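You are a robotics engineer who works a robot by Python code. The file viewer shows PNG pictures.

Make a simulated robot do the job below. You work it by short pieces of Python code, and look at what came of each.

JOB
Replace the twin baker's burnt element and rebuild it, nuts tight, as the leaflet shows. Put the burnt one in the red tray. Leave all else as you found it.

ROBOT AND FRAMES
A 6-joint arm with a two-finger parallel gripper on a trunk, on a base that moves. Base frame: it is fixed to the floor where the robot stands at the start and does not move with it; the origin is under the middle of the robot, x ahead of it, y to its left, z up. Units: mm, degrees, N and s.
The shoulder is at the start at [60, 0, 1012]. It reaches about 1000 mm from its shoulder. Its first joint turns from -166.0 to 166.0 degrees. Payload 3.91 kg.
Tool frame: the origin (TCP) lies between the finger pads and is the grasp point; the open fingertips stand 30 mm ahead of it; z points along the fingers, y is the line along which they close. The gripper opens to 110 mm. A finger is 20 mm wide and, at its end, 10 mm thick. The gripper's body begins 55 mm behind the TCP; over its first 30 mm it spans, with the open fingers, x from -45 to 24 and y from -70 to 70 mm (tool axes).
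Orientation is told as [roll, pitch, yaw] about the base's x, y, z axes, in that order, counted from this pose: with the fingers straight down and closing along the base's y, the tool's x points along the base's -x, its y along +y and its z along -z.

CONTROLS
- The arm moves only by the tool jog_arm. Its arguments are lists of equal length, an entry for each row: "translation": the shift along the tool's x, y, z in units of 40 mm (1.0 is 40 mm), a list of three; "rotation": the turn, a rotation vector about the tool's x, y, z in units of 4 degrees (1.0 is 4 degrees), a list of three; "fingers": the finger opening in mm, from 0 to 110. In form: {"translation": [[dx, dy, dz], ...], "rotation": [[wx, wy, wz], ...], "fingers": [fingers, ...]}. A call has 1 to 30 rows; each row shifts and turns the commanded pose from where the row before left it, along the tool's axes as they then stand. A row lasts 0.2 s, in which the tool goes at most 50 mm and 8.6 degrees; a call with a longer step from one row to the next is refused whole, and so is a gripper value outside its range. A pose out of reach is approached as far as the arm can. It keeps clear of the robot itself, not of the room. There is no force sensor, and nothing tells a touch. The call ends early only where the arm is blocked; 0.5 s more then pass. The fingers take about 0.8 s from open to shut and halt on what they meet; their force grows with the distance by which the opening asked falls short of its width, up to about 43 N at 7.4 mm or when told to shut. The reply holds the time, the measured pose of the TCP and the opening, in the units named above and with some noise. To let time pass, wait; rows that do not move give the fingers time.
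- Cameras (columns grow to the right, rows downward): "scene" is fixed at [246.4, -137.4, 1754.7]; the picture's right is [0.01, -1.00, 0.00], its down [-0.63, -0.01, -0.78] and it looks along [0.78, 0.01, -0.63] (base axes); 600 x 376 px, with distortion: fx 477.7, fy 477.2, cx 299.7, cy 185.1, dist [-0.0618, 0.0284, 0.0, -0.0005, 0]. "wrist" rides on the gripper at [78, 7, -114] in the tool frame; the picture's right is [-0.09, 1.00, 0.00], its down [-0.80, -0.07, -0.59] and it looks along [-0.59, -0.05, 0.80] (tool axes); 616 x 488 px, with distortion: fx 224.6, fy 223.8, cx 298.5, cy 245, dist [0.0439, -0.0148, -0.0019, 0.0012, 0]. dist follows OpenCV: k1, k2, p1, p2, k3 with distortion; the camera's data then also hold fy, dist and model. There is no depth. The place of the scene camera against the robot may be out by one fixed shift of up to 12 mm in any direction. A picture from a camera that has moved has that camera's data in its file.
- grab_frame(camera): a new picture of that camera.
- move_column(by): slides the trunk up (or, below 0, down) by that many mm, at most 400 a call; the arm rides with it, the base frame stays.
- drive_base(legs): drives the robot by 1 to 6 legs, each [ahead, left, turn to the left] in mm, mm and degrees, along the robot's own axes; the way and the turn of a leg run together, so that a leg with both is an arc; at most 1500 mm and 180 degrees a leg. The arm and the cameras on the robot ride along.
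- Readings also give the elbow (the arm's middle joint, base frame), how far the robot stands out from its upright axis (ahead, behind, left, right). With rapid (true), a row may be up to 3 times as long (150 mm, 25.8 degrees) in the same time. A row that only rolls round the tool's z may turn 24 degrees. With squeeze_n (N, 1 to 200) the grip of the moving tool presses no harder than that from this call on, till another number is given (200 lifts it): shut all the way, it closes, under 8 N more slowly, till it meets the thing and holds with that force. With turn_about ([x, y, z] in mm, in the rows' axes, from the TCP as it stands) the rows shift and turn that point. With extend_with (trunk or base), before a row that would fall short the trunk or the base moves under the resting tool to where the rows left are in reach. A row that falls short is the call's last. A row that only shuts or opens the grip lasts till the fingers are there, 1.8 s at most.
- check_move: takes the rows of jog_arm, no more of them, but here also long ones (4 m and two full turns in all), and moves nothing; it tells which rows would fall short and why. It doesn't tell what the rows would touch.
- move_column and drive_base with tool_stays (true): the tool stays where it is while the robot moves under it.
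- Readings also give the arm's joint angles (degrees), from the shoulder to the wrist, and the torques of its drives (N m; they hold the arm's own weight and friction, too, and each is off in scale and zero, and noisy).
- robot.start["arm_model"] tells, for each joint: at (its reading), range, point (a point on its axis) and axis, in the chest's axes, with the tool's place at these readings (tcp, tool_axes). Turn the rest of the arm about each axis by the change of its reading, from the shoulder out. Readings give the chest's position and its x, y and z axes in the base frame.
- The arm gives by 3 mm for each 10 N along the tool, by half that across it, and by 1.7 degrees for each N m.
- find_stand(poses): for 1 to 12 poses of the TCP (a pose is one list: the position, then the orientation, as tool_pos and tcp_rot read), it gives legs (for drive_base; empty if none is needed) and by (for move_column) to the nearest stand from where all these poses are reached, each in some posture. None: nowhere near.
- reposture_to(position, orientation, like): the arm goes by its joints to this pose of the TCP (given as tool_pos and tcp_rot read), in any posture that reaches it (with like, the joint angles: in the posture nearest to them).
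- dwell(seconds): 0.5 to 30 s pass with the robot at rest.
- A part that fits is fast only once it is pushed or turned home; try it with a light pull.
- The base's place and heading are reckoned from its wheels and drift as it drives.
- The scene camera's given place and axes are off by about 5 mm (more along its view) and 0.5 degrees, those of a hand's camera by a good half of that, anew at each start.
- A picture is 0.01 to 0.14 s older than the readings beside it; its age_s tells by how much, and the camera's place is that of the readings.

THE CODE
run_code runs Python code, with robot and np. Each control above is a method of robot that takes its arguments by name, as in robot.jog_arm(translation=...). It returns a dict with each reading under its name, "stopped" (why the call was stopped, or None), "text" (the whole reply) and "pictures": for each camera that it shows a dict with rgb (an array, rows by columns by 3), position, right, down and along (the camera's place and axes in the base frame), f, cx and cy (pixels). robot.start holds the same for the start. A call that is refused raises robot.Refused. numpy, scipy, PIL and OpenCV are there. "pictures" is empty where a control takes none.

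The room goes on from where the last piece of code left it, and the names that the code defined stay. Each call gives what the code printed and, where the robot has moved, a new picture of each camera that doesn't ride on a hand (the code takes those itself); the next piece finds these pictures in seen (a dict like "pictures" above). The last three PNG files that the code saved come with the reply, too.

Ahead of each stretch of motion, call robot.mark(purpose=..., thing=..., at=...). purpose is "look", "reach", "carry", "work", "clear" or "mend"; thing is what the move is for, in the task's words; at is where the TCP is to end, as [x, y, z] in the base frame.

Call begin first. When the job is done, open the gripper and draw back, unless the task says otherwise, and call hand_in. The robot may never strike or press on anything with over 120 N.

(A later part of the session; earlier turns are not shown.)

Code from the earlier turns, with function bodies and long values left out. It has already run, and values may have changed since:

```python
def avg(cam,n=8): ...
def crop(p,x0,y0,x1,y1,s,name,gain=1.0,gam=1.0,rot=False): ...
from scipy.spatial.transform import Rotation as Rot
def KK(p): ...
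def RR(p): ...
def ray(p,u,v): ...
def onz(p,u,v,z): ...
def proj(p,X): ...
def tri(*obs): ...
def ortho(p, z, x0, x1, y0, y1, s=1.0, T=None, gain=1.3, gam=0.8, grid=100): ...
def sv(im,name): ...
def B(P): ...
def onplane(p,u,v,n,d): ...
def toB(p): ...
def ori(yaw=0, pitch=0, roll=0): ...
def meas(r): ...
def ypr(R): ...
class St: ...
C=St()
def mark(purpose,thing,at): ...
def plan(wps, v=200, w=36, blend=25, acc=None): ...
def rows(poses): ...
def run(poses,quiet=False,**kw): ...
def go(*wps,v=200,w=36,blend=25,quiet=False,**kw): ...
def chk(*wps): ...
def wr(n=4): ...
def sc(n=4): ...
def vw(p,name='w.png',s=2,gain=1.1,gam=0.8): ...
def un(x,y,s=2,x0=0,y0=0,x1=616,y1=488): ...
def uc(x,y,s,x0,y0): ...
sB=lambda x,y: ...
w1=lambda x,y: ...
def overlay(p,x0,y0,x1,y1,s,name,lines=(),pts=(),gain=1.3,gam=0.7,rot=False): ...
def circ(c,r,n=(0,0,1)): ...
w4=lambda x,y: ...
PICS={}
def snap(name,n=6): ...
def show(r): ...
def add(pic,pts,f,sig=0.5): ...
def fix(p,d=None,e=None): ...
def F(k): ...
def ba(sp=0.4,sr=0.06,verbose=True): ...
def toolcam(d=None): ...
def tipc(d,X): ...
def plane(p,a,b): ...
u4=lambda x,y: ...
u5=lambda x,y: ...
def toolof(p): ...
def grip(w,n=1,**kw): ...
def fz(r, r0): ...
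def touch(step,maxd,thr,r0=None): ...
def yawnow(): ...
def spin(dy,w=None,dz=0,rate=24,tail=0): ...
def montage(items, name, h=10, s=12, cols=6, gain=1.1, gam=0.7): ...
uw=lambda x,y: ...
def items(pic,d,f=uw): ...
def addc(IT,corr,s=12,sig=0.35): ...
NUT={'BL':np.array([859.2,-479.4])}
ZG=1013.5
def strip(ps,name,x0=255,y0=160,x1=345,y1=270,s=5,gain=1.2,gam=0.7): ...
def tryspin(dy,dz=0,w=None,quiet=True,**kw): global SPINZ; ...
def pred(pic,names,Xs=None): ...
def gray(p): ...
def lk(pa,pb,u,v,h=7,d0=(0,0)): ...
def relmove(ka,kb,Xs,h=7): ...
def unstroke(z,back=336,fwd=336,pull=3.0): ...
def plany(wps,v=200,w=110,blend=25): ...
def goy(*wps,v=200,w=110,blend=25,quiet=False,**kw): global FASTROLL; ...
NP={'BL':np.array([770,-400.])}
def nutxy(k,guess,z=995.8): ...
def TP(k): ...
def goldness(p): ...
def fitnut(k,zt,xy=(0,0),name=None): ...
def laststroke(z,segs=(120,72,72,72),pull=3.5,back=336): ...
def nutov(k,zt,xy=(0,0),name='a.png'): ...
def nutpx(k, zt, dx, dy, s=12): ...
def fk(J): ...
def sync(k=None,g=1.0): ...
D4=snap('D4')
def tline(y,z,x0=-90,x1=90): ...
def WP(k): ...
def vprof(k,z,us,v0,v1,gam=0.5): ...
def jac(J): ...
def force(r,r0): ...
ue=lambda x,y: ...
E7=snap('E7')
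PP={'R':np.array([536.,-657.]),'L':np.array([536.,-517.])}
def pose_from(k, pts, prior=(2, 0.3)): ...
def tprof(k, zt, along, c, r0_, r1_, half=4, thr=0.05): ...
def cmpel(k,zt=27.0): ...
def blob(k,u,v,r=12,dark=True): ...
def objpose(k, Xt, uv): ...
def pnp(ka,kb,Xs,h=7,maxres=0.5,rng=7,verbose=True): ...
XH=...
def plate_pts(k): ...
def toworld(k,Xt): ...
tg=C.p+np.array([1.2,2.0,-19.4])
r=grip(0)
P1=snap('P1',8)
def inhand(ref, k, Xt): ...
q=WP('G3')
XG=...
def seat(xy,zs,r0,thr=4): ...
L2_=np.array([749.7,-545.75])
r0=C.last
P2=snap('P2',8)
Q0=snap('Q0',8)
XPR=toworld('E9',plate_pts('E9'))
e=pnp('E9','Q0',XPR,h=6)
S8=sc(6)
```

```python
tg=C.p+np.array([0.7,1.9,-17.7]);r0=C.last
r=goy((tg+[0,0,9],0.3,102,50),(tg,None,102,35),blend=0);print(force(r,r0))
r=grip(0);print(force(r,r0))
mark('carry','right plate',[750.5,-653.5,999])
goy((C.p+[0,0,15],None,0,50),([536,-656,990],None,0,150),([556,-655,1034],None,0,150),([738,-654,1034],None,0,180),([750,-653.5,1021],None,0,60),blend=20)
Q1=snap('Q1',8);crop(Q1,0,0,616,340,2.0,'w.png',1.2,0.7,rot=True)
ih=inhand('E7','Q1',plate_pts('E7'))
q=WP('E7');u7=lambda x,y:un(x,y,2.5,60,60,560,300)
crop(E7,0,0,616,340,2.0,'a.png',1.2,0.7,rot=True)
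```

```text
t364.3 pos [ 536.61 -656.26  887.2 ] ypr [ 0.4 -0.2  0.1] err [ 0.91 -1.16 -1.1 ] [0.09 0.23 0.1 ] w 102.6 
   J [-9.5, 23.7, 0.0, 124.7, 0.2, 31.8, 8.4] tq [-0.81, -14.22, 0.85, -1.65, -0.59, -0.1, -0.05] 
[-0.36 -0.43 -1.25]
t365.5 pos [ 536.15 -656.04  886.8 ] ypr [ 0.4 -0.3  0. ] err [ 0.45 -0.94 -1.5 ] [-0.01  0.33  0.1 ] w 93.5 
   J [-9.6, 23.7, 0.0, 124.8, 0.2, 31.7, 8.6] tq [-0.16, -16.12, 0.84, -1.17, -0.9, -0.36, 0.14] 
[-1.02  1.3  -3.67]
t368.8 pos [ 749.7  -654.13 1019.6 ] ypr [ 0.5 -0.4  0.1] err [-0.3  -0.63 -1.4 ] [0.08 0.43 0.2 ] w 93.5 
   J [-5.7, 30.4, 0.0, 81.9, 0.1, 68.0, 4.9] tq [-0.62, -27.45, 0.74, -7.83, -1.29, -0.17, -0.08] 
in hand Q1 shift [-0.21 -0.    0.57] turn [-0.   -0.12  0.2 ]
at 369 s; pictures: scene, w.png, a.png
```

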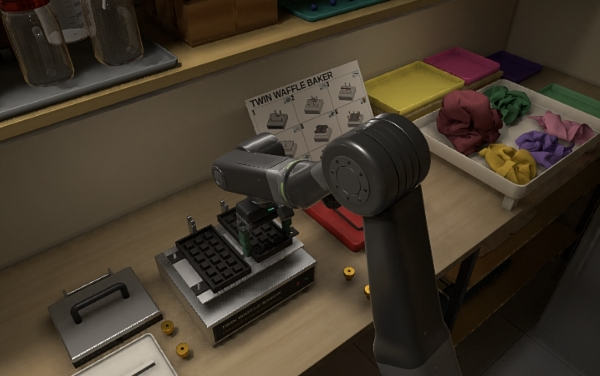

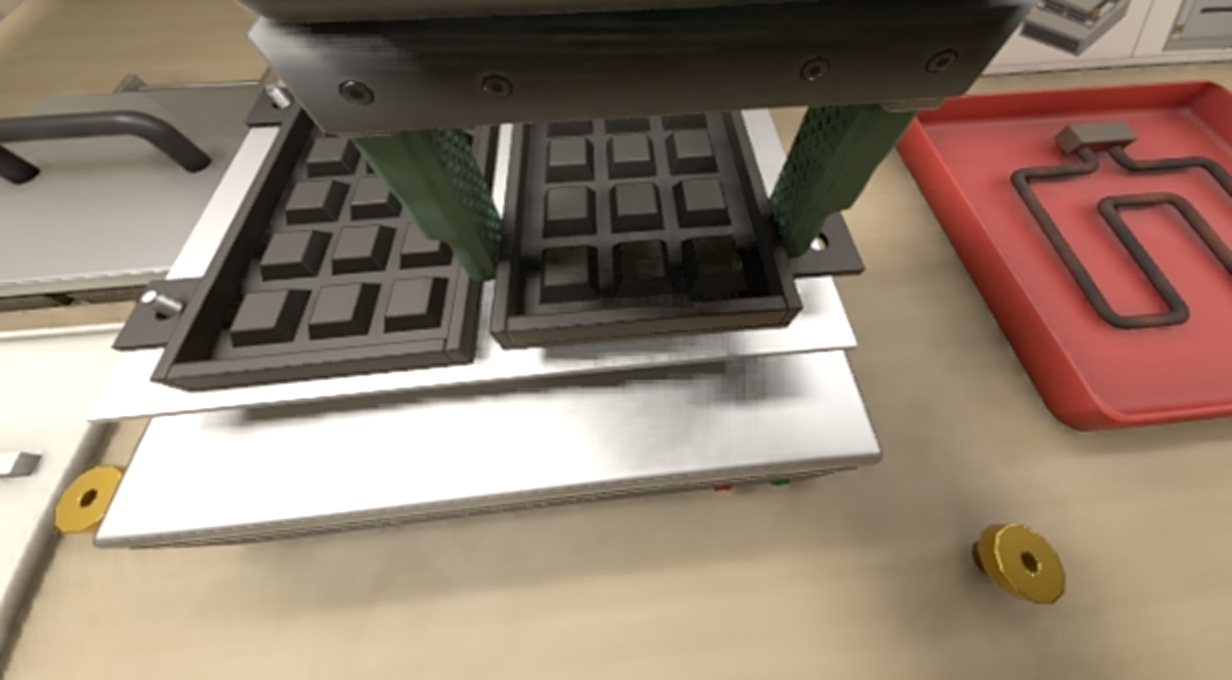

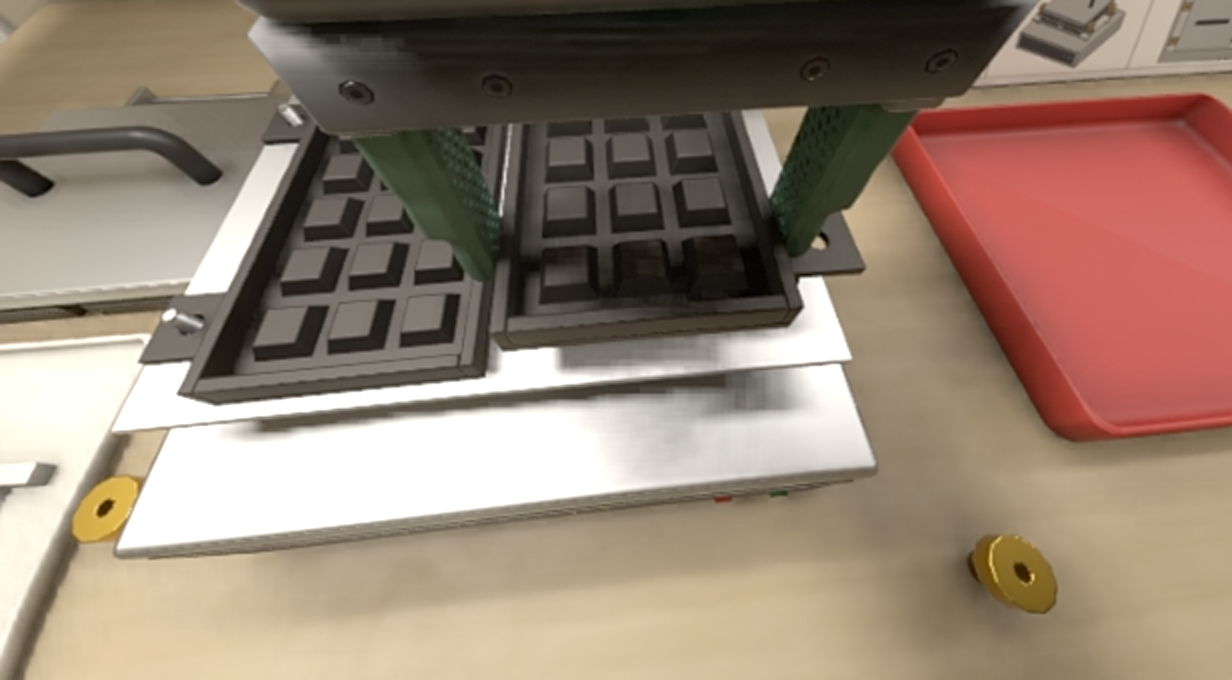

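```python
XR=np.array([onz(q,*ue(*xy),z) for xy,z in[((875,468),928),((117,553),928),((722,498),895),((779,493),895),((1023,573),878),((105,508),878),((170,316),977),((286,111),977),((206,176),883),((1110,432),880),((1203,97),880),((42,472),862)]])
e5=pnp('E7','E5',XR);e6=pnp('E7','E6',XR);e=pnp('E7','Q1',XR)
vprof('Q1',979.5-e[2],[726,731],-600,-586);vprof('E5',979.5-e5[2],[726,731],-600,-586)
print(onz(WP('O6'),*ue(652,339),977.5),onz(WP('H2'),*ue(652,341),977.5),pnp('H2','O6',XH,verbose=False))
```

```text
E5 dev [ 1.66  0.22 -0.31 -0.09  0.03  0.04] real [ 753.96 -653.98  997.69] yaw 0.49 
   match [0.06 0.18 0.23 0.33 0.11 0.42 0.88 0.55 0.19 0.21 9.   9.  ] 
   res [0.2 0.8 0.9 0.5 0.2 0.1 0.2 1. ]
E6 dev [-0.22 -0.04 -0.91 -0.11  0.05  0.01] real [ 752.08 -654.24 1005.09] yaw 0.46 
   match [0.05 0.11 0.18 0.27 0.13 0.25 0.77 0.35 0.09 0.16 9.   9.  ] 
   res [0.1 0.1 0.2 0.4 0.1 0.1 0.9 0.5 1.1]
Q1 dev [-0.73 -1.49 -2.45 -0.05  0.28  0.08] real [ 749.27 -654.99 1018.55] yaw 0.38 
   match [0.05 0.14 0.17 0.2  0.11 0.07 0.44 0.26 0.04 0.12 0.04 0.12] 
   res [0.1 0.1 0.4 0.1 0.1 0.1 0.2 0.3 0.2 0.6 0.1 0.1]
726 [(np.float64(-599.9), np.float32(-0.04)), (np.float64(-597.4), np.float32(-0.21)), (np.float64(-595.6), np.float32(0.06)), (np.float64(-593.0), np.float32(-0.02)), (np.float64(-591.8), np.float32(0.18)), (np.float64(-588.0), np.float32(-0.13)), (np.float64(-586.9), np.float32(0.09))]
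731 [(np.float64(-599.8), np.float32(-0.04)), (np.float64(-597.3), np.float32(-0.21)), (np.float64(-595.6), np.float32(0.07)), (np.float64(-593.0), np.float32(-0.03)), (np.float64(-591.8), np.float32(0.2)), (np.float64(-588.0), np.float32(-0.11)), (np.float64(-587.1), np.float32(0.09))]
726 [(np.float64(-599.3), np.float32(0.07)), (np.float64(-595.3), np.float32(0.19)), (np.float64(-591.5), np.float32(-0.09)), (np.float64(-590.5), np.float32(0.06)), (np.float64(-588.5), np.float32(-0.13)), (np.float64(-587.3), np.float32(0.02))]
731 [(np.float64(-599.3), np.float32(0.07)), (np.float64(-598.2), np.float32(0.02)), (np.float64(-595.2), np.float32(0.23)), (np.float64(-591.3), np.float32(-0.1)), (np.float64(-590.5), np.float32(0.08)), (np.float64(-588.5), np.float32(-0.29)), (np.float64(-587.4), np.float32(0.05))]
[ 764.67 -599.63  977.5 ] [ 766.25 -598.47  977.5 ] [0.33 0.05 0.58 0.01 0.06 0.13]
at 369 s; pictures: none, as the robot has not moved
```

```python
R2_=np.array([753.3,-652.5]);r0=C.last
goy(([*R2_,1017.5],0.57,0,20),quiet=True)
Q2=snap('Q2',8);e=pnp('E7','Q2',XR)
R2_=R2_+np.clip(np.array([752.8,-654.0])-(C.p+e[:3])[:2],-1.5,1.5)*0.8;print(R2_)
hit=seat(R2_,(1014.5,1012,1009),r0)
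Q3=snap('Q3',8);e=pnp('E7','Q3',XR);crop(Q3,60,60,560,300,2.5,'w.png',1.4,0.7,rot=True);inhand('Q1','Q3',plate_pts('E7'))
```

```text
Q2 dev [ 0.45 -1.03 -2.19  0.03  0.07 -0.19] real [ 753.75 -653.53 1015.31] yaw 0.38 
   match [0.05 0.06 0.16 0.17 0.1  0.06 0.27 0.31 0.05 0.09 0.16 0.14] 
   res [0.  0.1 0.1 0.3 0.1 0.1 0.1 0.5 0.3 0.1 0.2 0.1]
[ 752.54 -652.88]
1014.5 dz -2.0 [-0.48  0.62  1.02]
1012 dz -1.7 [ 0.19  0.01 -0.87]
1009 dz -1.5 [-0.3   0.68  0.3 ]
Q3 dev [ 1.13 -0.7  -1.38 -0.01 -0.08 -0.17] real [ 753.67 -653.58 1007.62] yaw 0.40 
   match [0.05 0.09 0.18 0.21 0.1  0.15 0.55 0.44 0.07 0.15 9.   0.68] 
   res [0.2 0.  0.1 0.3 0.1 0.1 0.9 0.5 0.6]
in hand Q3 shift [-0.14  0.07  0.27] turn [ 0.05 -0.07  0.06]
at 371 s; pictures: scene, w.png
```

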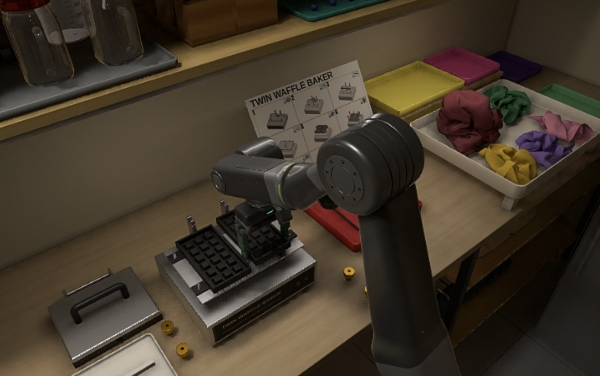

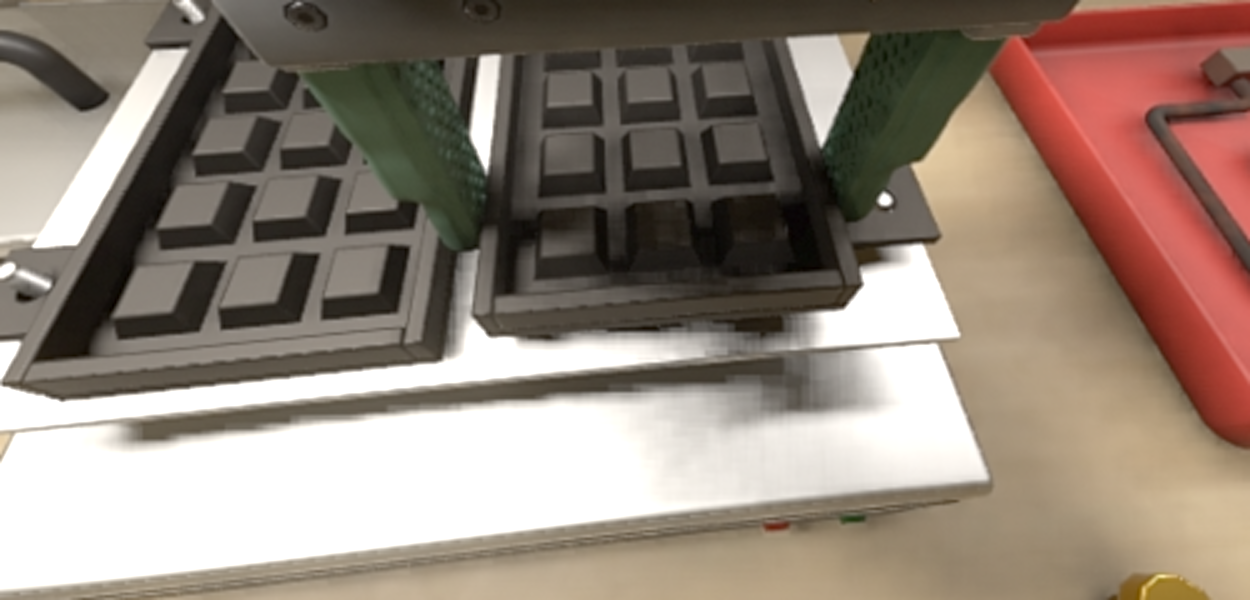

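```python
R2_=R2_+[-0.5,-0.2]
hit=seat(R2_,(1006,1003,1000.5,999,997.5),r0,4.5)
Q4=snap('Q4',8);e=pnp('E7','Q4',XR);crop(Q4,60,60,560,300,2.5,'w.png',1.4,0.7,rot=True);inhand('Q1','Q4',plate_pts('E7'))
```

```text
1006 dz -2.5 [-0.22  0.97  0.7 ]
1003 dz -1.2 [ 0.3   0.03 -0.18]
1000.5 dz -1.1 [0.31 0.99 1.19]
999 dz 0.3 [0.57 0.64 8.12]
Q4 dev [ 0.8  -1.   -0.46 -0.09  0.15 -0.09] real [ 752.84 -654.08  998.54] yaw 0.48 
   match [0.05 0.18 0.16 0.31 0.13 0.4  0.83 0.54 0.18 0.15 9.   9.  ] 
   res [0.2 0.5 0.  0.3 0.1 0.1 0.4 0.9]
in hand Q4 shift [ 0.    0.02 -0.04] turn [ 0.01 -0.06  0.  ]
at 374 s; pictures: scene, w.png
```

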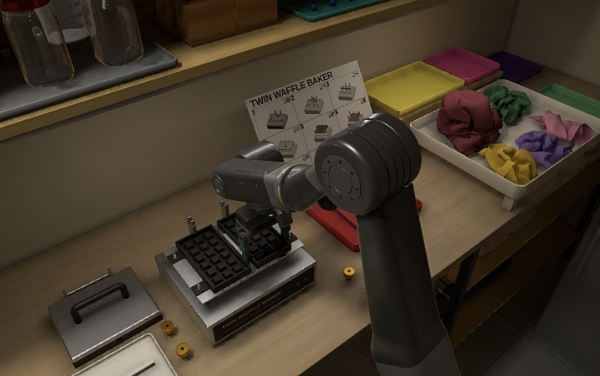

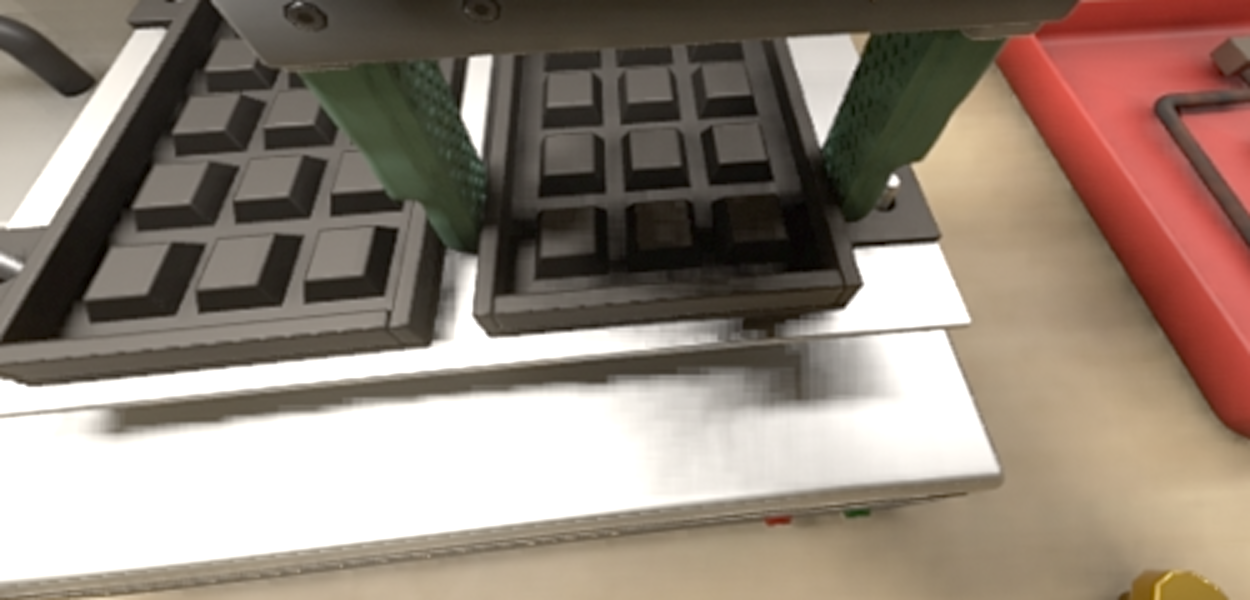

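```python
mark('clear','right plate',[*R2_,1030])
grip(97.5,quiet=True)
Q5=snap('Q5',6)
mark('reach','back right nut',[*NP['FR'],896])
goy(([*R2_,1018],None,97.5,50),([742,-665,1042],-8,90),([655,-800,1000],-78,42),([*NP['FR'],950],-90,40),([*NP['FR'],912],-90,40,90),blend=20,v=220)
R0p=snap('R0',8);sync('R0',0.6);R0p['cmd']=(C.p.copy(),C.R.copy())
def hole(k,zt,xy=(0,0),r=8):
    q=TP(k);c=proj(q,[*xy,zt])[0]
    for i in range(2): c=np.array(blob(k,*c,r))
    return onz(q,*c,zt),c
ZNT=878.0
print(hole('R0',C.p[2]-ZNT),hole('C9',897.5-ZNT),hole('C8',20),hole('B0',17.8))
nutov('R0',C.p[2]-ZNT)
S9=sc(6);crop(S9,150,190,320,320,7,'b.png',1.6,0.65)
```

```text
t379.4 pos [ 645.28 -813.93  910.  ] ypr [-90.   -0.1   0.2] err [ 0.28 -1.93 -2.  ] [ 0.13 -0.19 -0.  ] w 39.6 
   J [15.5, 33.2, 0.0, 100.1, 0.1, 46.5, 74.1] tq [-0.21, -22.0, 1.1, -4.07, -0.71, -0.08, -0.09] 
sync [ 0.35 -0.82 -1.04] [ 0.03 -0.03  0.01]
(array([-0.5 ,  0.28, 32.96]), array([296.18, 216.23])) (array([-0.52,  0.05, 19.5 ]), array([295.69, 225.98])) (array([ 0.33,  0.4 , 20.  ]), array([296.09, 224.5 ])) (array([ 1.01, -0.05, 17.8 ]), array([295.31, 225.39]))
at 379 s; pictures: scene, a.png, b.png
```

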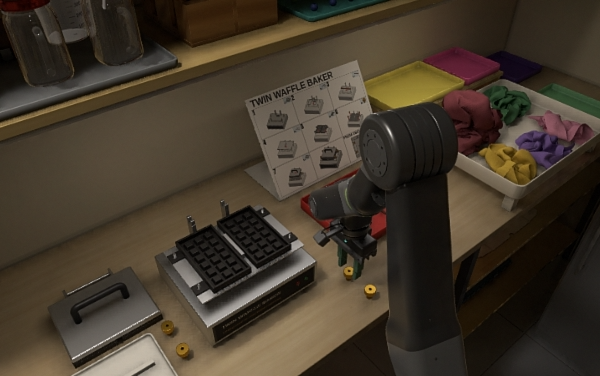

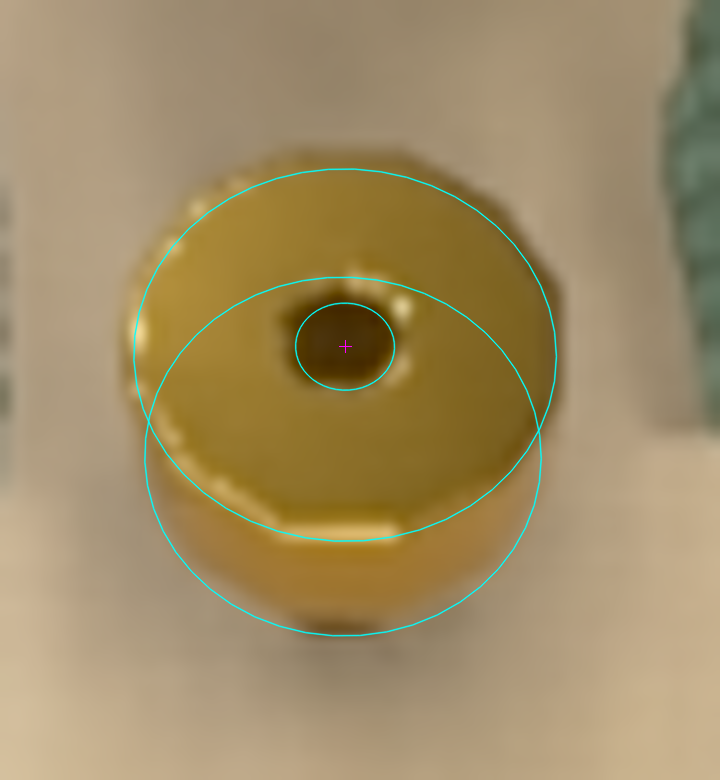

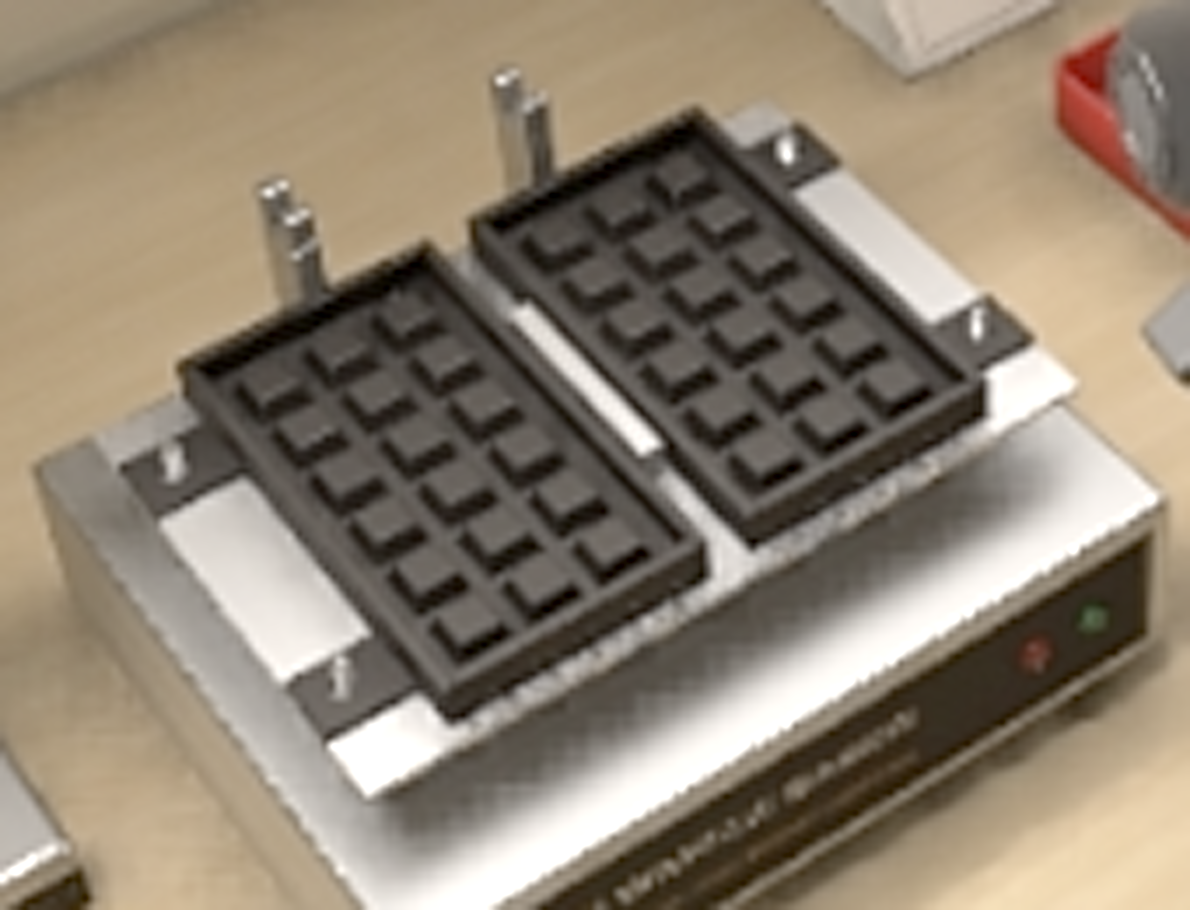

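```python
def picknut(k,znt=ZNT):
    X_,c=hole(k,C.p[2]-znt);tg=C.p+C.R@X_+[0,0,17.5];r0=C.last
    goy((tg,None,38,45),quiet=True)
    p=snap(k+'a',6);X2,c=hole(k+'a',17.5);print('before closing',X2,c)
    d=C.R@np.array([X2[0],X2[1],0])
    if np.linalg.norm(d)>0.7: run([(C.p+d*0.8,C.R,C.w)],quiet=True)
    r=grip(0,quiet=True);print('w',r['width'],force(r,r0))
    snap(k+'b',6);X2,c=hole(k+'b',17.5);print('in hand',X2,c);return X2
nh=picknut('R0')
mark('carry','back right nut',[*NUT['BR'],1018])
goy((C.p+[0,0,25],None,0,80),([660,-808,1000],-55,0),([740,-775,1056],-10,0),([*NUT['BR'],1056],50,0),blend=25)
R1=snap('R1',8);sync('R1',0.5);R1['cmd']=(C.p.copy(),C.R.copy());crop(R1,0,0,616,340,2.6,'w.png',1.2,0.7,rot=True)
def studov(k,name='a.png'):
    q=TP(k);zt=PICS[k]['cmd'][0][2]-976.0;c=proj(q,[0,0,zt])[0].astype(int)
    overlay(q,c[0]-20,c[1]-20,c[0]+20,c[1]+20,20,name,[circ([0,0,zt],2.2),circ([0,0,zt+9],3)],[[0,0,zt]],rot=True);return zt
studov('R1');print(hole('R1',17.5))
```

```text
before closing [-0.8  -0.05 17.5 ] [295.56 227.91]
w 25.9 [ 0.48 -0.39 -1.08]
in hand [-0.55  0.28 17.5 ] [296.   227.56]
t386.2 pos [ 860.82 -714.11 1054.7 ] ypr [50.   0.2  0.4] err [-1.08  2.89 -1.3 ] [0.39 0.14 0.  ] w 25.9 
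   J [1.1, 42.8, 0.0, 55.1, 0.4, 82.0, -51.5] tq [-0.48, -30.91, 1.12, -7.41, -1.12, -0.05, -0.09] 
sync [-0.16  1.53 -0.29] [0.07 0.01 0.01]
(array([ 2.87,  2.33, 17.5 ]), array([298.61, 222.99]))
at 386 s; pictures: scene, w.png, a.png
```

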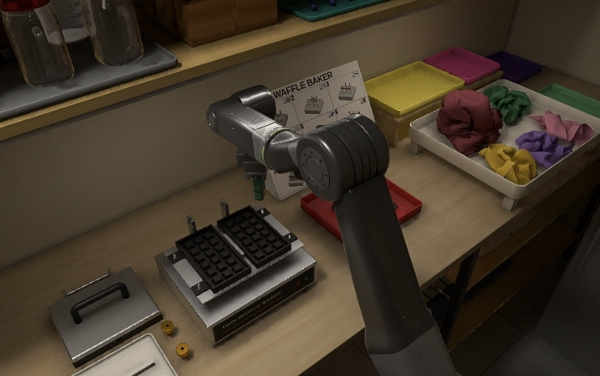

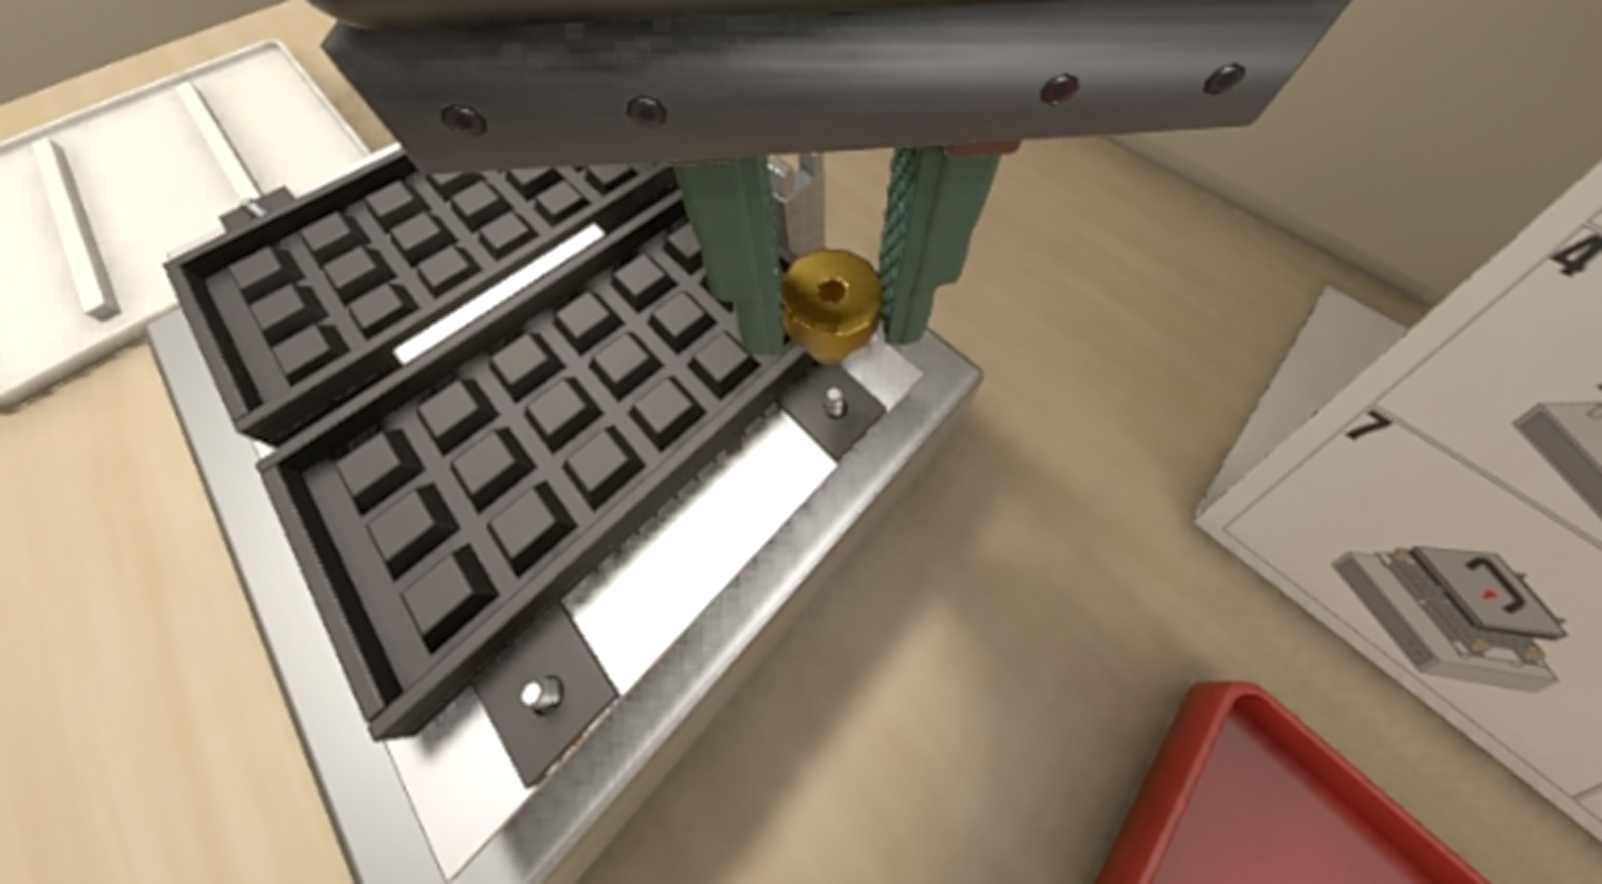

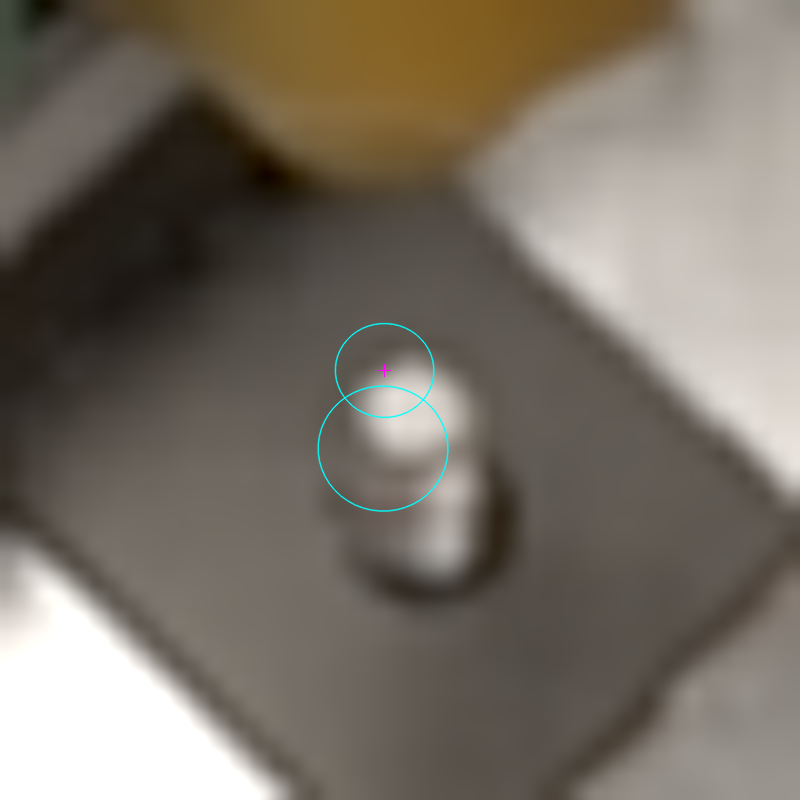

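```python
def studpx(k,zt,dx,dy,s=20):
    q=TP(k);c=proj(q,[0,0,zt])[0];return c-[dx/s,dy/s]
def bright(k,u,v,r=4):
    g=PICS[k]['rgb'].mean(2)
    for i in range(3):
        u0,v0=int(round(u)),int(round(v));a=g[v0-r:v0+r+1,u0-r:u0+r+1];vv,uu=np.mgrid[v0-r:v0+r+1,u0-r:u0+r+1]
        w=np.clip(a-0.7*a.max(),0,None);u,v=(w*uu).sum()/w.sum(),(w*vv).sum()/w.sum()
    return np.array([u,v])
zt=C.p[2]-976
a=studpx('R1',zt,28,38);b=bright('R1',*uw(534,693),5);print(a,b,uw(534,693))
montage([('R1','a',*a),('R1','b',*b)],'a.png',cols=2,s=20)
for z in(zt-2,zt,zt+2):
    A_,B_=onz(TP('R1'),*a,z),onz(TP('R1'),*b,z);print(z,A_,np.linalg.norm(A_-B_),toworld('R1',A_),toworld('R1',B_))
```

```text
[294.87 188.09] [411.29  72.74] (409.9230769230769, 72.76923076923077)
77.71244901859723 [ 2.69 -0.97 77.71] 109.76737294907511 [ 860.7  -718.02  978.  ] [ 750.94 -719.16  978.08]
79.71244901859723 [ 1.87 -1.08 79.71] 110.92878653575684 [ 861.3  -717.46  976.  ] [ 750.38 -718.61  976.08]
81.71244901859723 [ 1.06 -1.18 81.71] 112.09020012243859 [ 861.9 -716.9  974. ] [ 749.82 -718.06  974.08]
at 386 s; pictures: a.png
```

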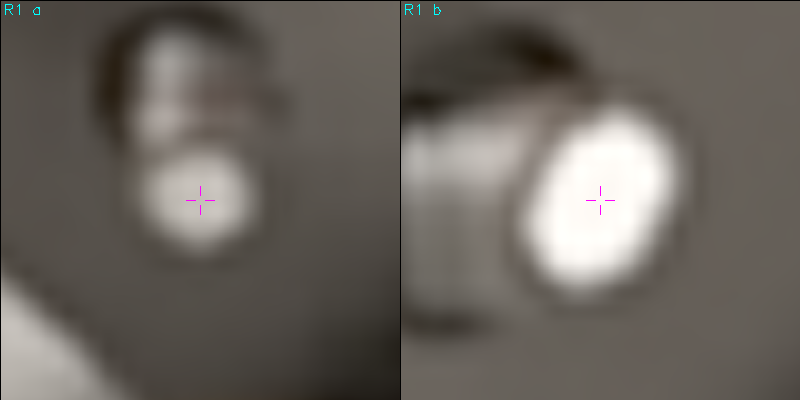

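```python
def feats(k,spec): return np.array([onz(WP(k),*uw(*xy),z) for xy,z in spec])
def plate_feats(k):
    # corners of waffle studs and rims that are in clear view in k
    q=WP(k);c=np.array([805.3,-599.5,0]);Rz=Rot.from_euler('z',0.6,degrees=True).as_matrix();P=[]
    for s in(-1,1):
        for i in(-1,0,1):
            for j in range(6): P.append([(j-2.5)*24.5-7,s*53+i*24.5+7,976.5])
        for u in(-84,84):
            for v in(6,100): P.append([u,s*v,979.5])
    P=np.array(P)@Rz.T+c;uv=proj(q,P);Xc=(P-q['position'])@RR(q)
    ok=(Xc[:,2]>50)&(uv[:,0]>15)&(uv[:,0]<600)&(uv[:,1]>15)&(uv[:,1]<262)&~((abs(uv[:,0]-296)<70)&(uv[:,1]>180))
    P=P[ok];return P[np.linspace(0,len(P)-1,min(len(P),16)).astype(int)]
def onstud(khigh,want,zlow=1024.5):
    # want: where the real TCP must be, in the frame of picture khigh
    Xf=plate_feats(khigh);xy=np.array(want[:2],float)
    goy(([*xy,zlow+8],None,0,70),([*xy,zlow],None,0,35),blend=0,quiet=True);r0=C.last
    k=khigh+'l';snap(k,8);e=pnp(khigh,k,Xf);d=want[:2]-(C.p+e[:3])[:2];print('off by',d)
    xy=xy+np.clip(d,-2,2)*0.85;dz=e[2]
    hit=seat(xy,np.array([1022.5,1020.3,1018.3,1016.3,1014.8])-dz,r0,4)
    k=khigh+'s';snap(k,8);e=pnp(khigh,k,Xf);return C.p+e[:3]
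want=C.p+C.R@np.array([2.4,-1.2,0]);print(want)
real=onstud('R1',want);strip([PICS['R0b'],PICS['R1l'],PICS['R1s'],D4],'a.png',s=4)
```

```text
[ 861.12 -718.08 1055.71]
R1l dev [ 0.03 -0.64  1.09 -0.54  0.25 -0.03] real [ 861.15 -718.72 1025.59] yaw 49.98 
   match [0.12 0.13 0.12 0.12 0.13 0.17 0.24 0.24 0.3  0.15 0.09 0.72 0.05 0.12 0.22 0.09] 
   res [0.2 0.2 0.1 0.4 0.3 0.1 0.5 0.5 0.6 1.6 0.3 0.3 0.  0.2 0.2]
off by [-0.03  0.64]
1021.4123027712731 dz -0.2 [0.72 1.03 1.03]
1019.212302771273 dz -0.3 [0.34 0.34 0.57]
1017.212302771273 dz -1.5 [0.32 0.47 0.41]
1015.212302771273 dz 0.6 [0.37 1.18 5.18]
R1s dev [ 0.02  0.41  2.55 -0.73  0.27  0.01] real [ 861.11 -717.13 1017.76] yaw 50.02 
   match [0.15 0.13 0.16 0.15 0.14 0.21 0.29 0.29 0.32 0.16 0.11 0.96 0.08 0.14 0.24 0.11] 
   res [0.3 0.2 0.1 0.5 0.3 0.2 0.6 0.6 0.8 2.5 0.4 0.2 0.1 7.1 0.3]
at 389 s; pictures: scene, a.png
```

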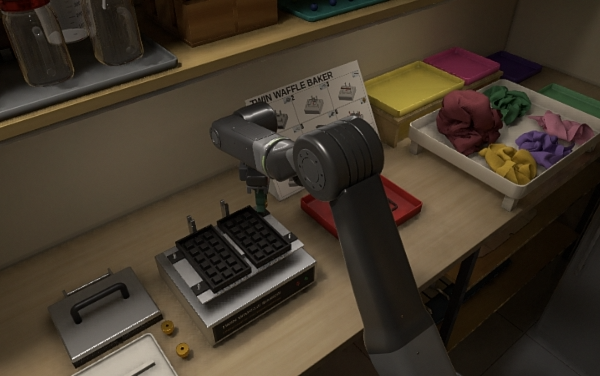

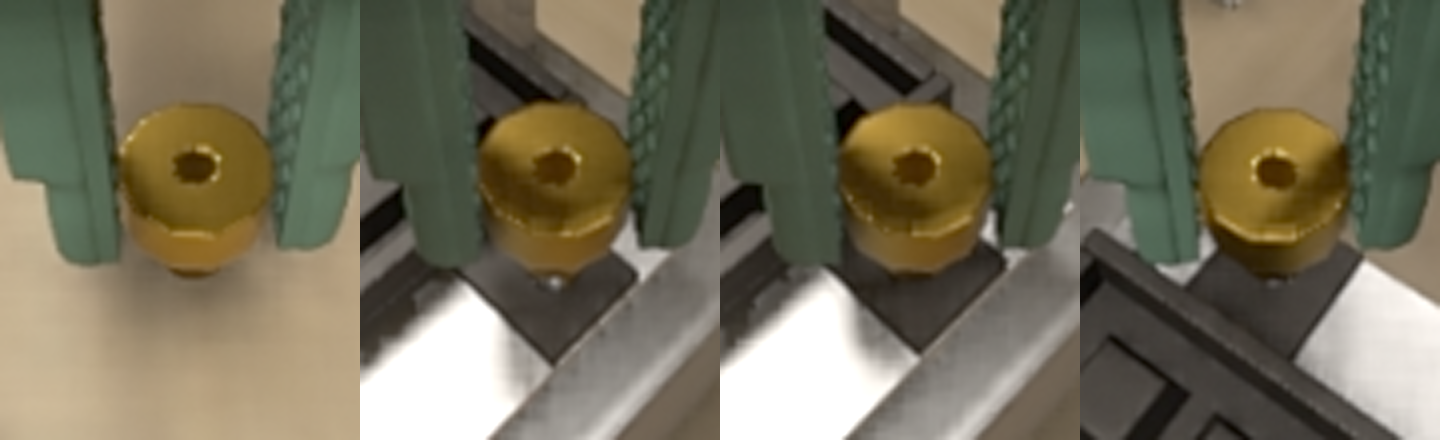

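```python
mark('work','back right nut',[*NUT['BR'],ZG])
rfree=None
r1=C.last
r=tryspin(-219,-0.6,quiet=False);print(force(r,r1))
snap('R2',6)
zc=C.p[2]
r=run([(C.p+[0,0,3.5],C.R,0)]*2);print(force(r,r1))
snap('R3',6);e=pnp('R2','R3',plate_feats('R2'));strip([PICS['R2'],PICS['R3']],'a.png',s=4)
```

```text
t391.8 pos [ 861.46 -716.88 1015.4 ] ypr [-169.1   -0.1    0.3] err [0.37 0.66 0.79] [-0.17 -0.18 -0.11] w 25.9 
   J [1.1, 44.6, 0.0, 58.8, -0.1, 76.4, 167.6] tq [1.14, -28.23, 0.89, -6.06, -1.0, -0.2, -0.02] 
[-0.79  1.01  1.68]
t392.3 pos [ 861.6  -716.86 1015.4 ] ypr [-169.1   -0.     0.3] err [ 0.51  0.68 -2.71] [-0.19 -0.08 -0.11] w 25.9 
   J [1.1, 44.5, 0.0, 58.8, -0.1, 76.5, 167.6] tq [0.98, -35.48, 1.37, -8.02, -1.65, -0.21, -0.08] 
[-0.21  1.   -8.29]
R3 dev [ 0.13  0.05 -3.17 -0.09  0.04 -0.27] real [ 861.22 -717.49 1014.94] yaw -169.26 
   match [0.06 0.07 0.06 0.07 0.08 0.05 0.11 0.08 0.07 0.04 0.06 0.06 0.06 0.07 0.05 0.06] 
   res [0.  0.  0.1 0.  0.3 0.1 0.5 0.1 0.1 0.1 0.1 0.  0.  0.2 0.1 0.1]
at 392 s; pictures: scene, a.png
```

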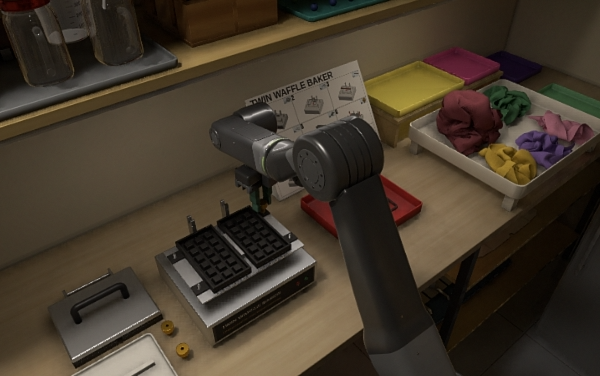

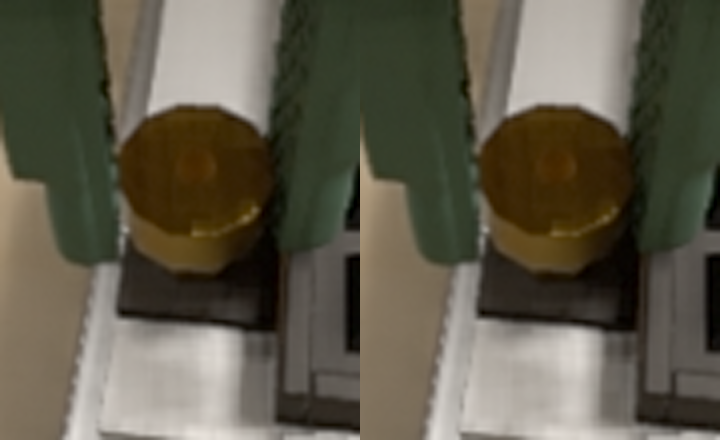

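```python
print(C.p, yawnow(), C.__dict__.keys())
```

```text
[ 861.09 -717.54 1018.11] -168.99096545360555 dict_keys(['p', 'R', 'w', 'last'])
at 392 s; pictures: none, as the robot has not moved
```

```python
def tstroke(z,back=336,fwd=(336,),xy=None,thr=0.35):
    grip(39,quiet=True)
    off=meas(C.last)[0][2]-C.p[2]
    tryspin(back,z-off-C.p[2])
    r0=grip(0,quiet=True);print('gripped at',meas(r0)[0],'believed',C.p,'w',r0['width'],'J7',r0['joint angles'][6],r0['joint torques'][6])
    tot=0
    for a in fwd:
        r=tryspin(-a,-a/360*0.9);tot+=a
        t=r['joint torques'][6];print('turned',tot,'T7 %.2f'%t,'F',force(r,r0).round(1),'pos',meas(r)[0],'yawerr %.1f'%np.degrees(Rot.from_matrix(meas(r)[1]@C.R.T).as_rotvec()[2]),'w',r['width'])
        if abs(t)>thr: return True
    return False
mark('work','back-right nut: screw down',[861.5,-717.3,1014])
tstroke(1015.0)
p=snap('t1',6)
strip([PICS['t1']],'a.png')
```

```text
gripped at [ 861.59 -716.72 1016.7 ] believed [ 861.09 -717.54 1016.01] w 25.0 J7 -168.8 -0.11
turned 336 T7 -0.08 F [3.5 1.4 3.4] pos [ 862.4  -715.83 1015.5 ] yawerr -0.2 w 25.0
at 401 s; pictures: scene, a.png
```

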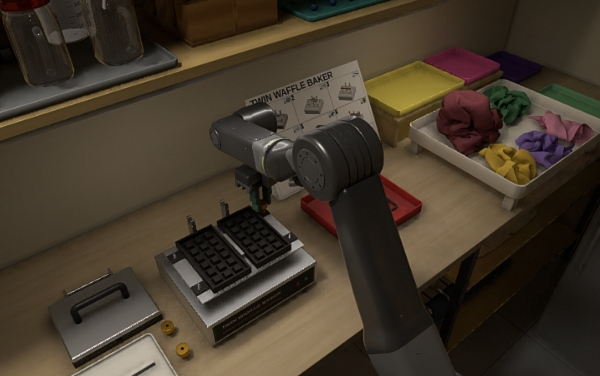

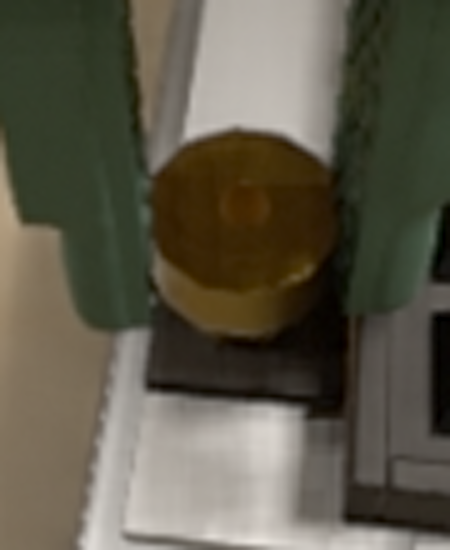

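```python
t=tstroke(1013.6)
if not t: t=tstroke(1013.0)
print(t)
snap('t2',6);strip([PICS['t1'],PICS['t2']],'a.png')
```

```text
gripped at [ 861.45 -716.74 1011.7 ] believed [ 861.09 -717.54 1013.77] w 25.6 J7 -168.7 -0.07
turned 336 T7 -0.03 F [-1.3  1.3 -0.6] pos [ 860.91 -715.31 1010.5 ] yawerr -0.3 w 25.6
gripped at [ 861.93 -716.6  1012.5 ] believed [ 861.09 -717.54 1015.53] w 25.8 J7 -168.5 -0.05
turned 336 T7 -0.08 F [-0.7  2.5 -0. ] pos [ 860.8  -717.25 1013.3 ] yawerr -0.3 w 25.8
False
at 417 s; pictures: scene, a.png
```

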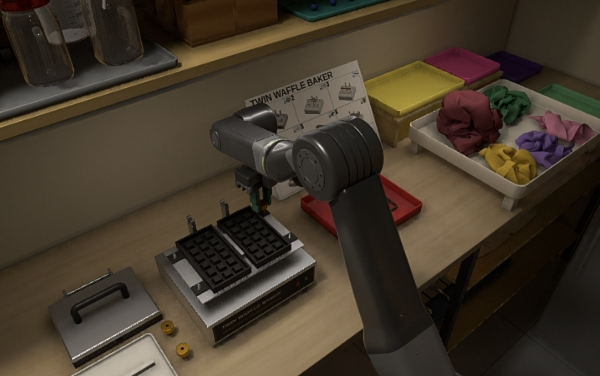

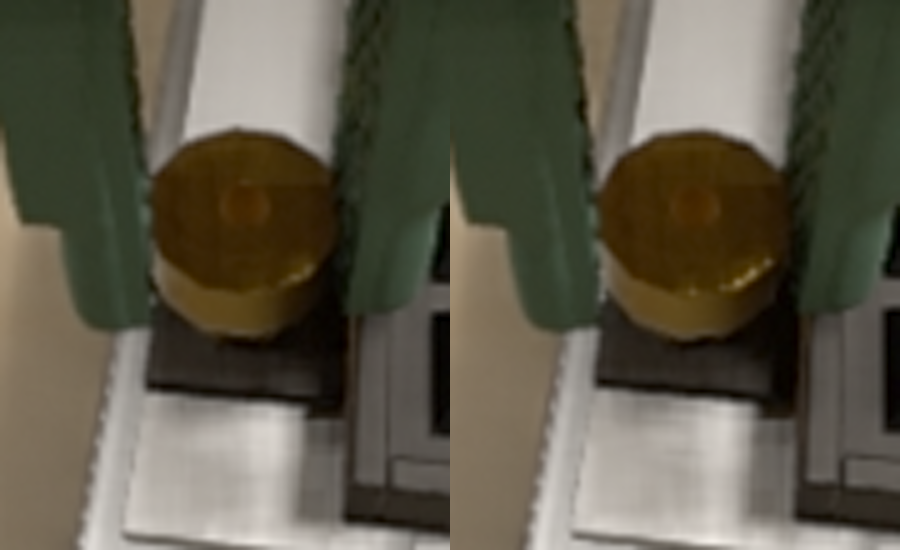

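```python
t=tstroke(1013.0,fwd=(96,48,24,24,24,24,24,24,24,24),thr=0.3)
print(t,yawnow())
snap('t3',6);strip([PICS['t2'],PICS['t3']],'a.png')
```

```text
gripped at [ 862.   -717.16 1011.4 ] believed [ 861.09 -717.54 1013.59] w 25.1 J7 -168.7 -0.14
turned 96 T7 -0.04 F [-3.2 -1.6  2. ] pos [ 861.34 -717.03 1011.1 ] yawerr -0.0 w 25.0
turned 144 T7 -0.12 F [-4.2 -1.7 -0.9] pos [ 860.79 -716.61 1009.7 ] yawerr -0.0 w 25.0
turned 168 T7 -0.08 F [-2.2 -0.2 -0.8] pos [ 860.67 -716.26 1009.7 ] yawerr -0.0 w 25.0
turned 192 T7 -0.10 F [-4.1  0.9  0.4] pos [ 859.79 -716.59 1011.9 ] yawerr -0.1 w 25.0
turned 216 T7 0.08 F [-4.3  1.2  3. ] pos [ 859.97 -716.35 1011.8 ] yawerr 0.3 w 25.0
turned 240 T7 0.32 F [-2.4  1.8  0.4] pos [ 860.41 -716.44 1011.8 ] yawerr 0.4 w 25.1
True -72.99096545360564
at 428 s; pictures: scene, a.png
```

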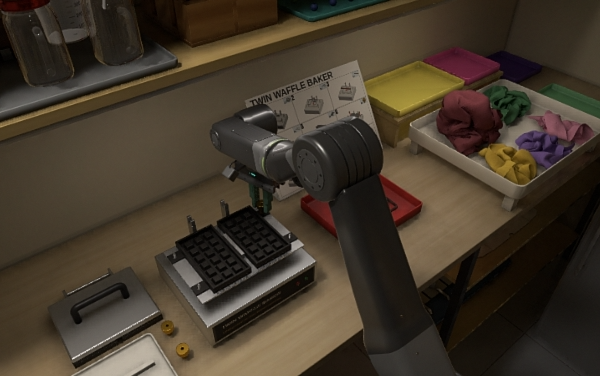

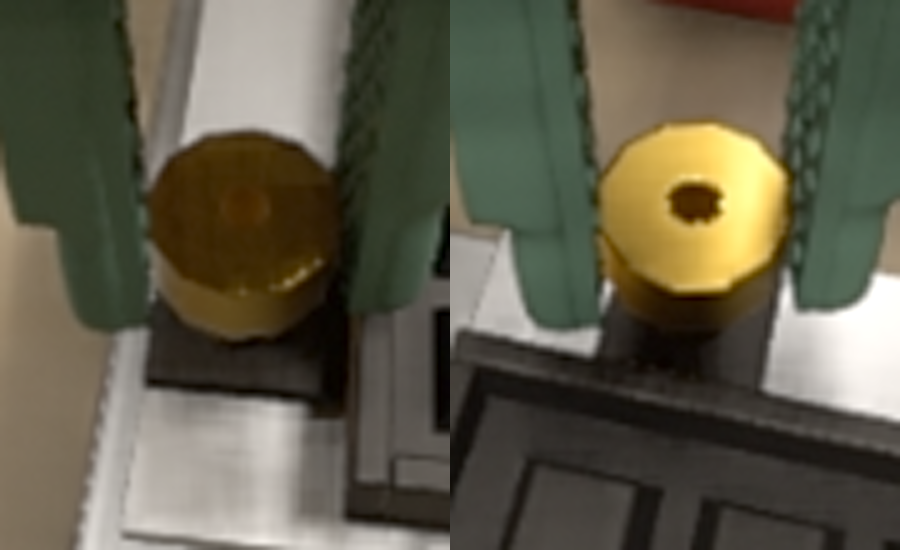

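```python
def snug(step=12,n=4,lim=0.85,tag='s'):
    ks=[]
    for i in range(n):
        r=tryspin(-step);t=r['joint torques'][6]
        print('yaw %.0f T7 %.2f'%(yawnow(),t),'yawerr %.1f'%np.degrees(Rot.from_matrix(meas(r)[1]@C.R.T).as_rotvec()[2]),'w',r['width'])
        snap(tag+str(i),3);ks.append(PICS[tag+str(i)])
        if t>lim: break
    return ks
ks=snug(10,3,0.7)
strip([PICS['t3']]+ks,'a.png')
```

```text
yaw -83 T7 0.52 yawerr 0.9 w 24.9
yaw -93 T7 0.64 yawerr 1.2 w 25.5
yaw -103 T7 0.40 yawerr 0.4 w 25.8
at 429 s; pictures: scene, a.png
```

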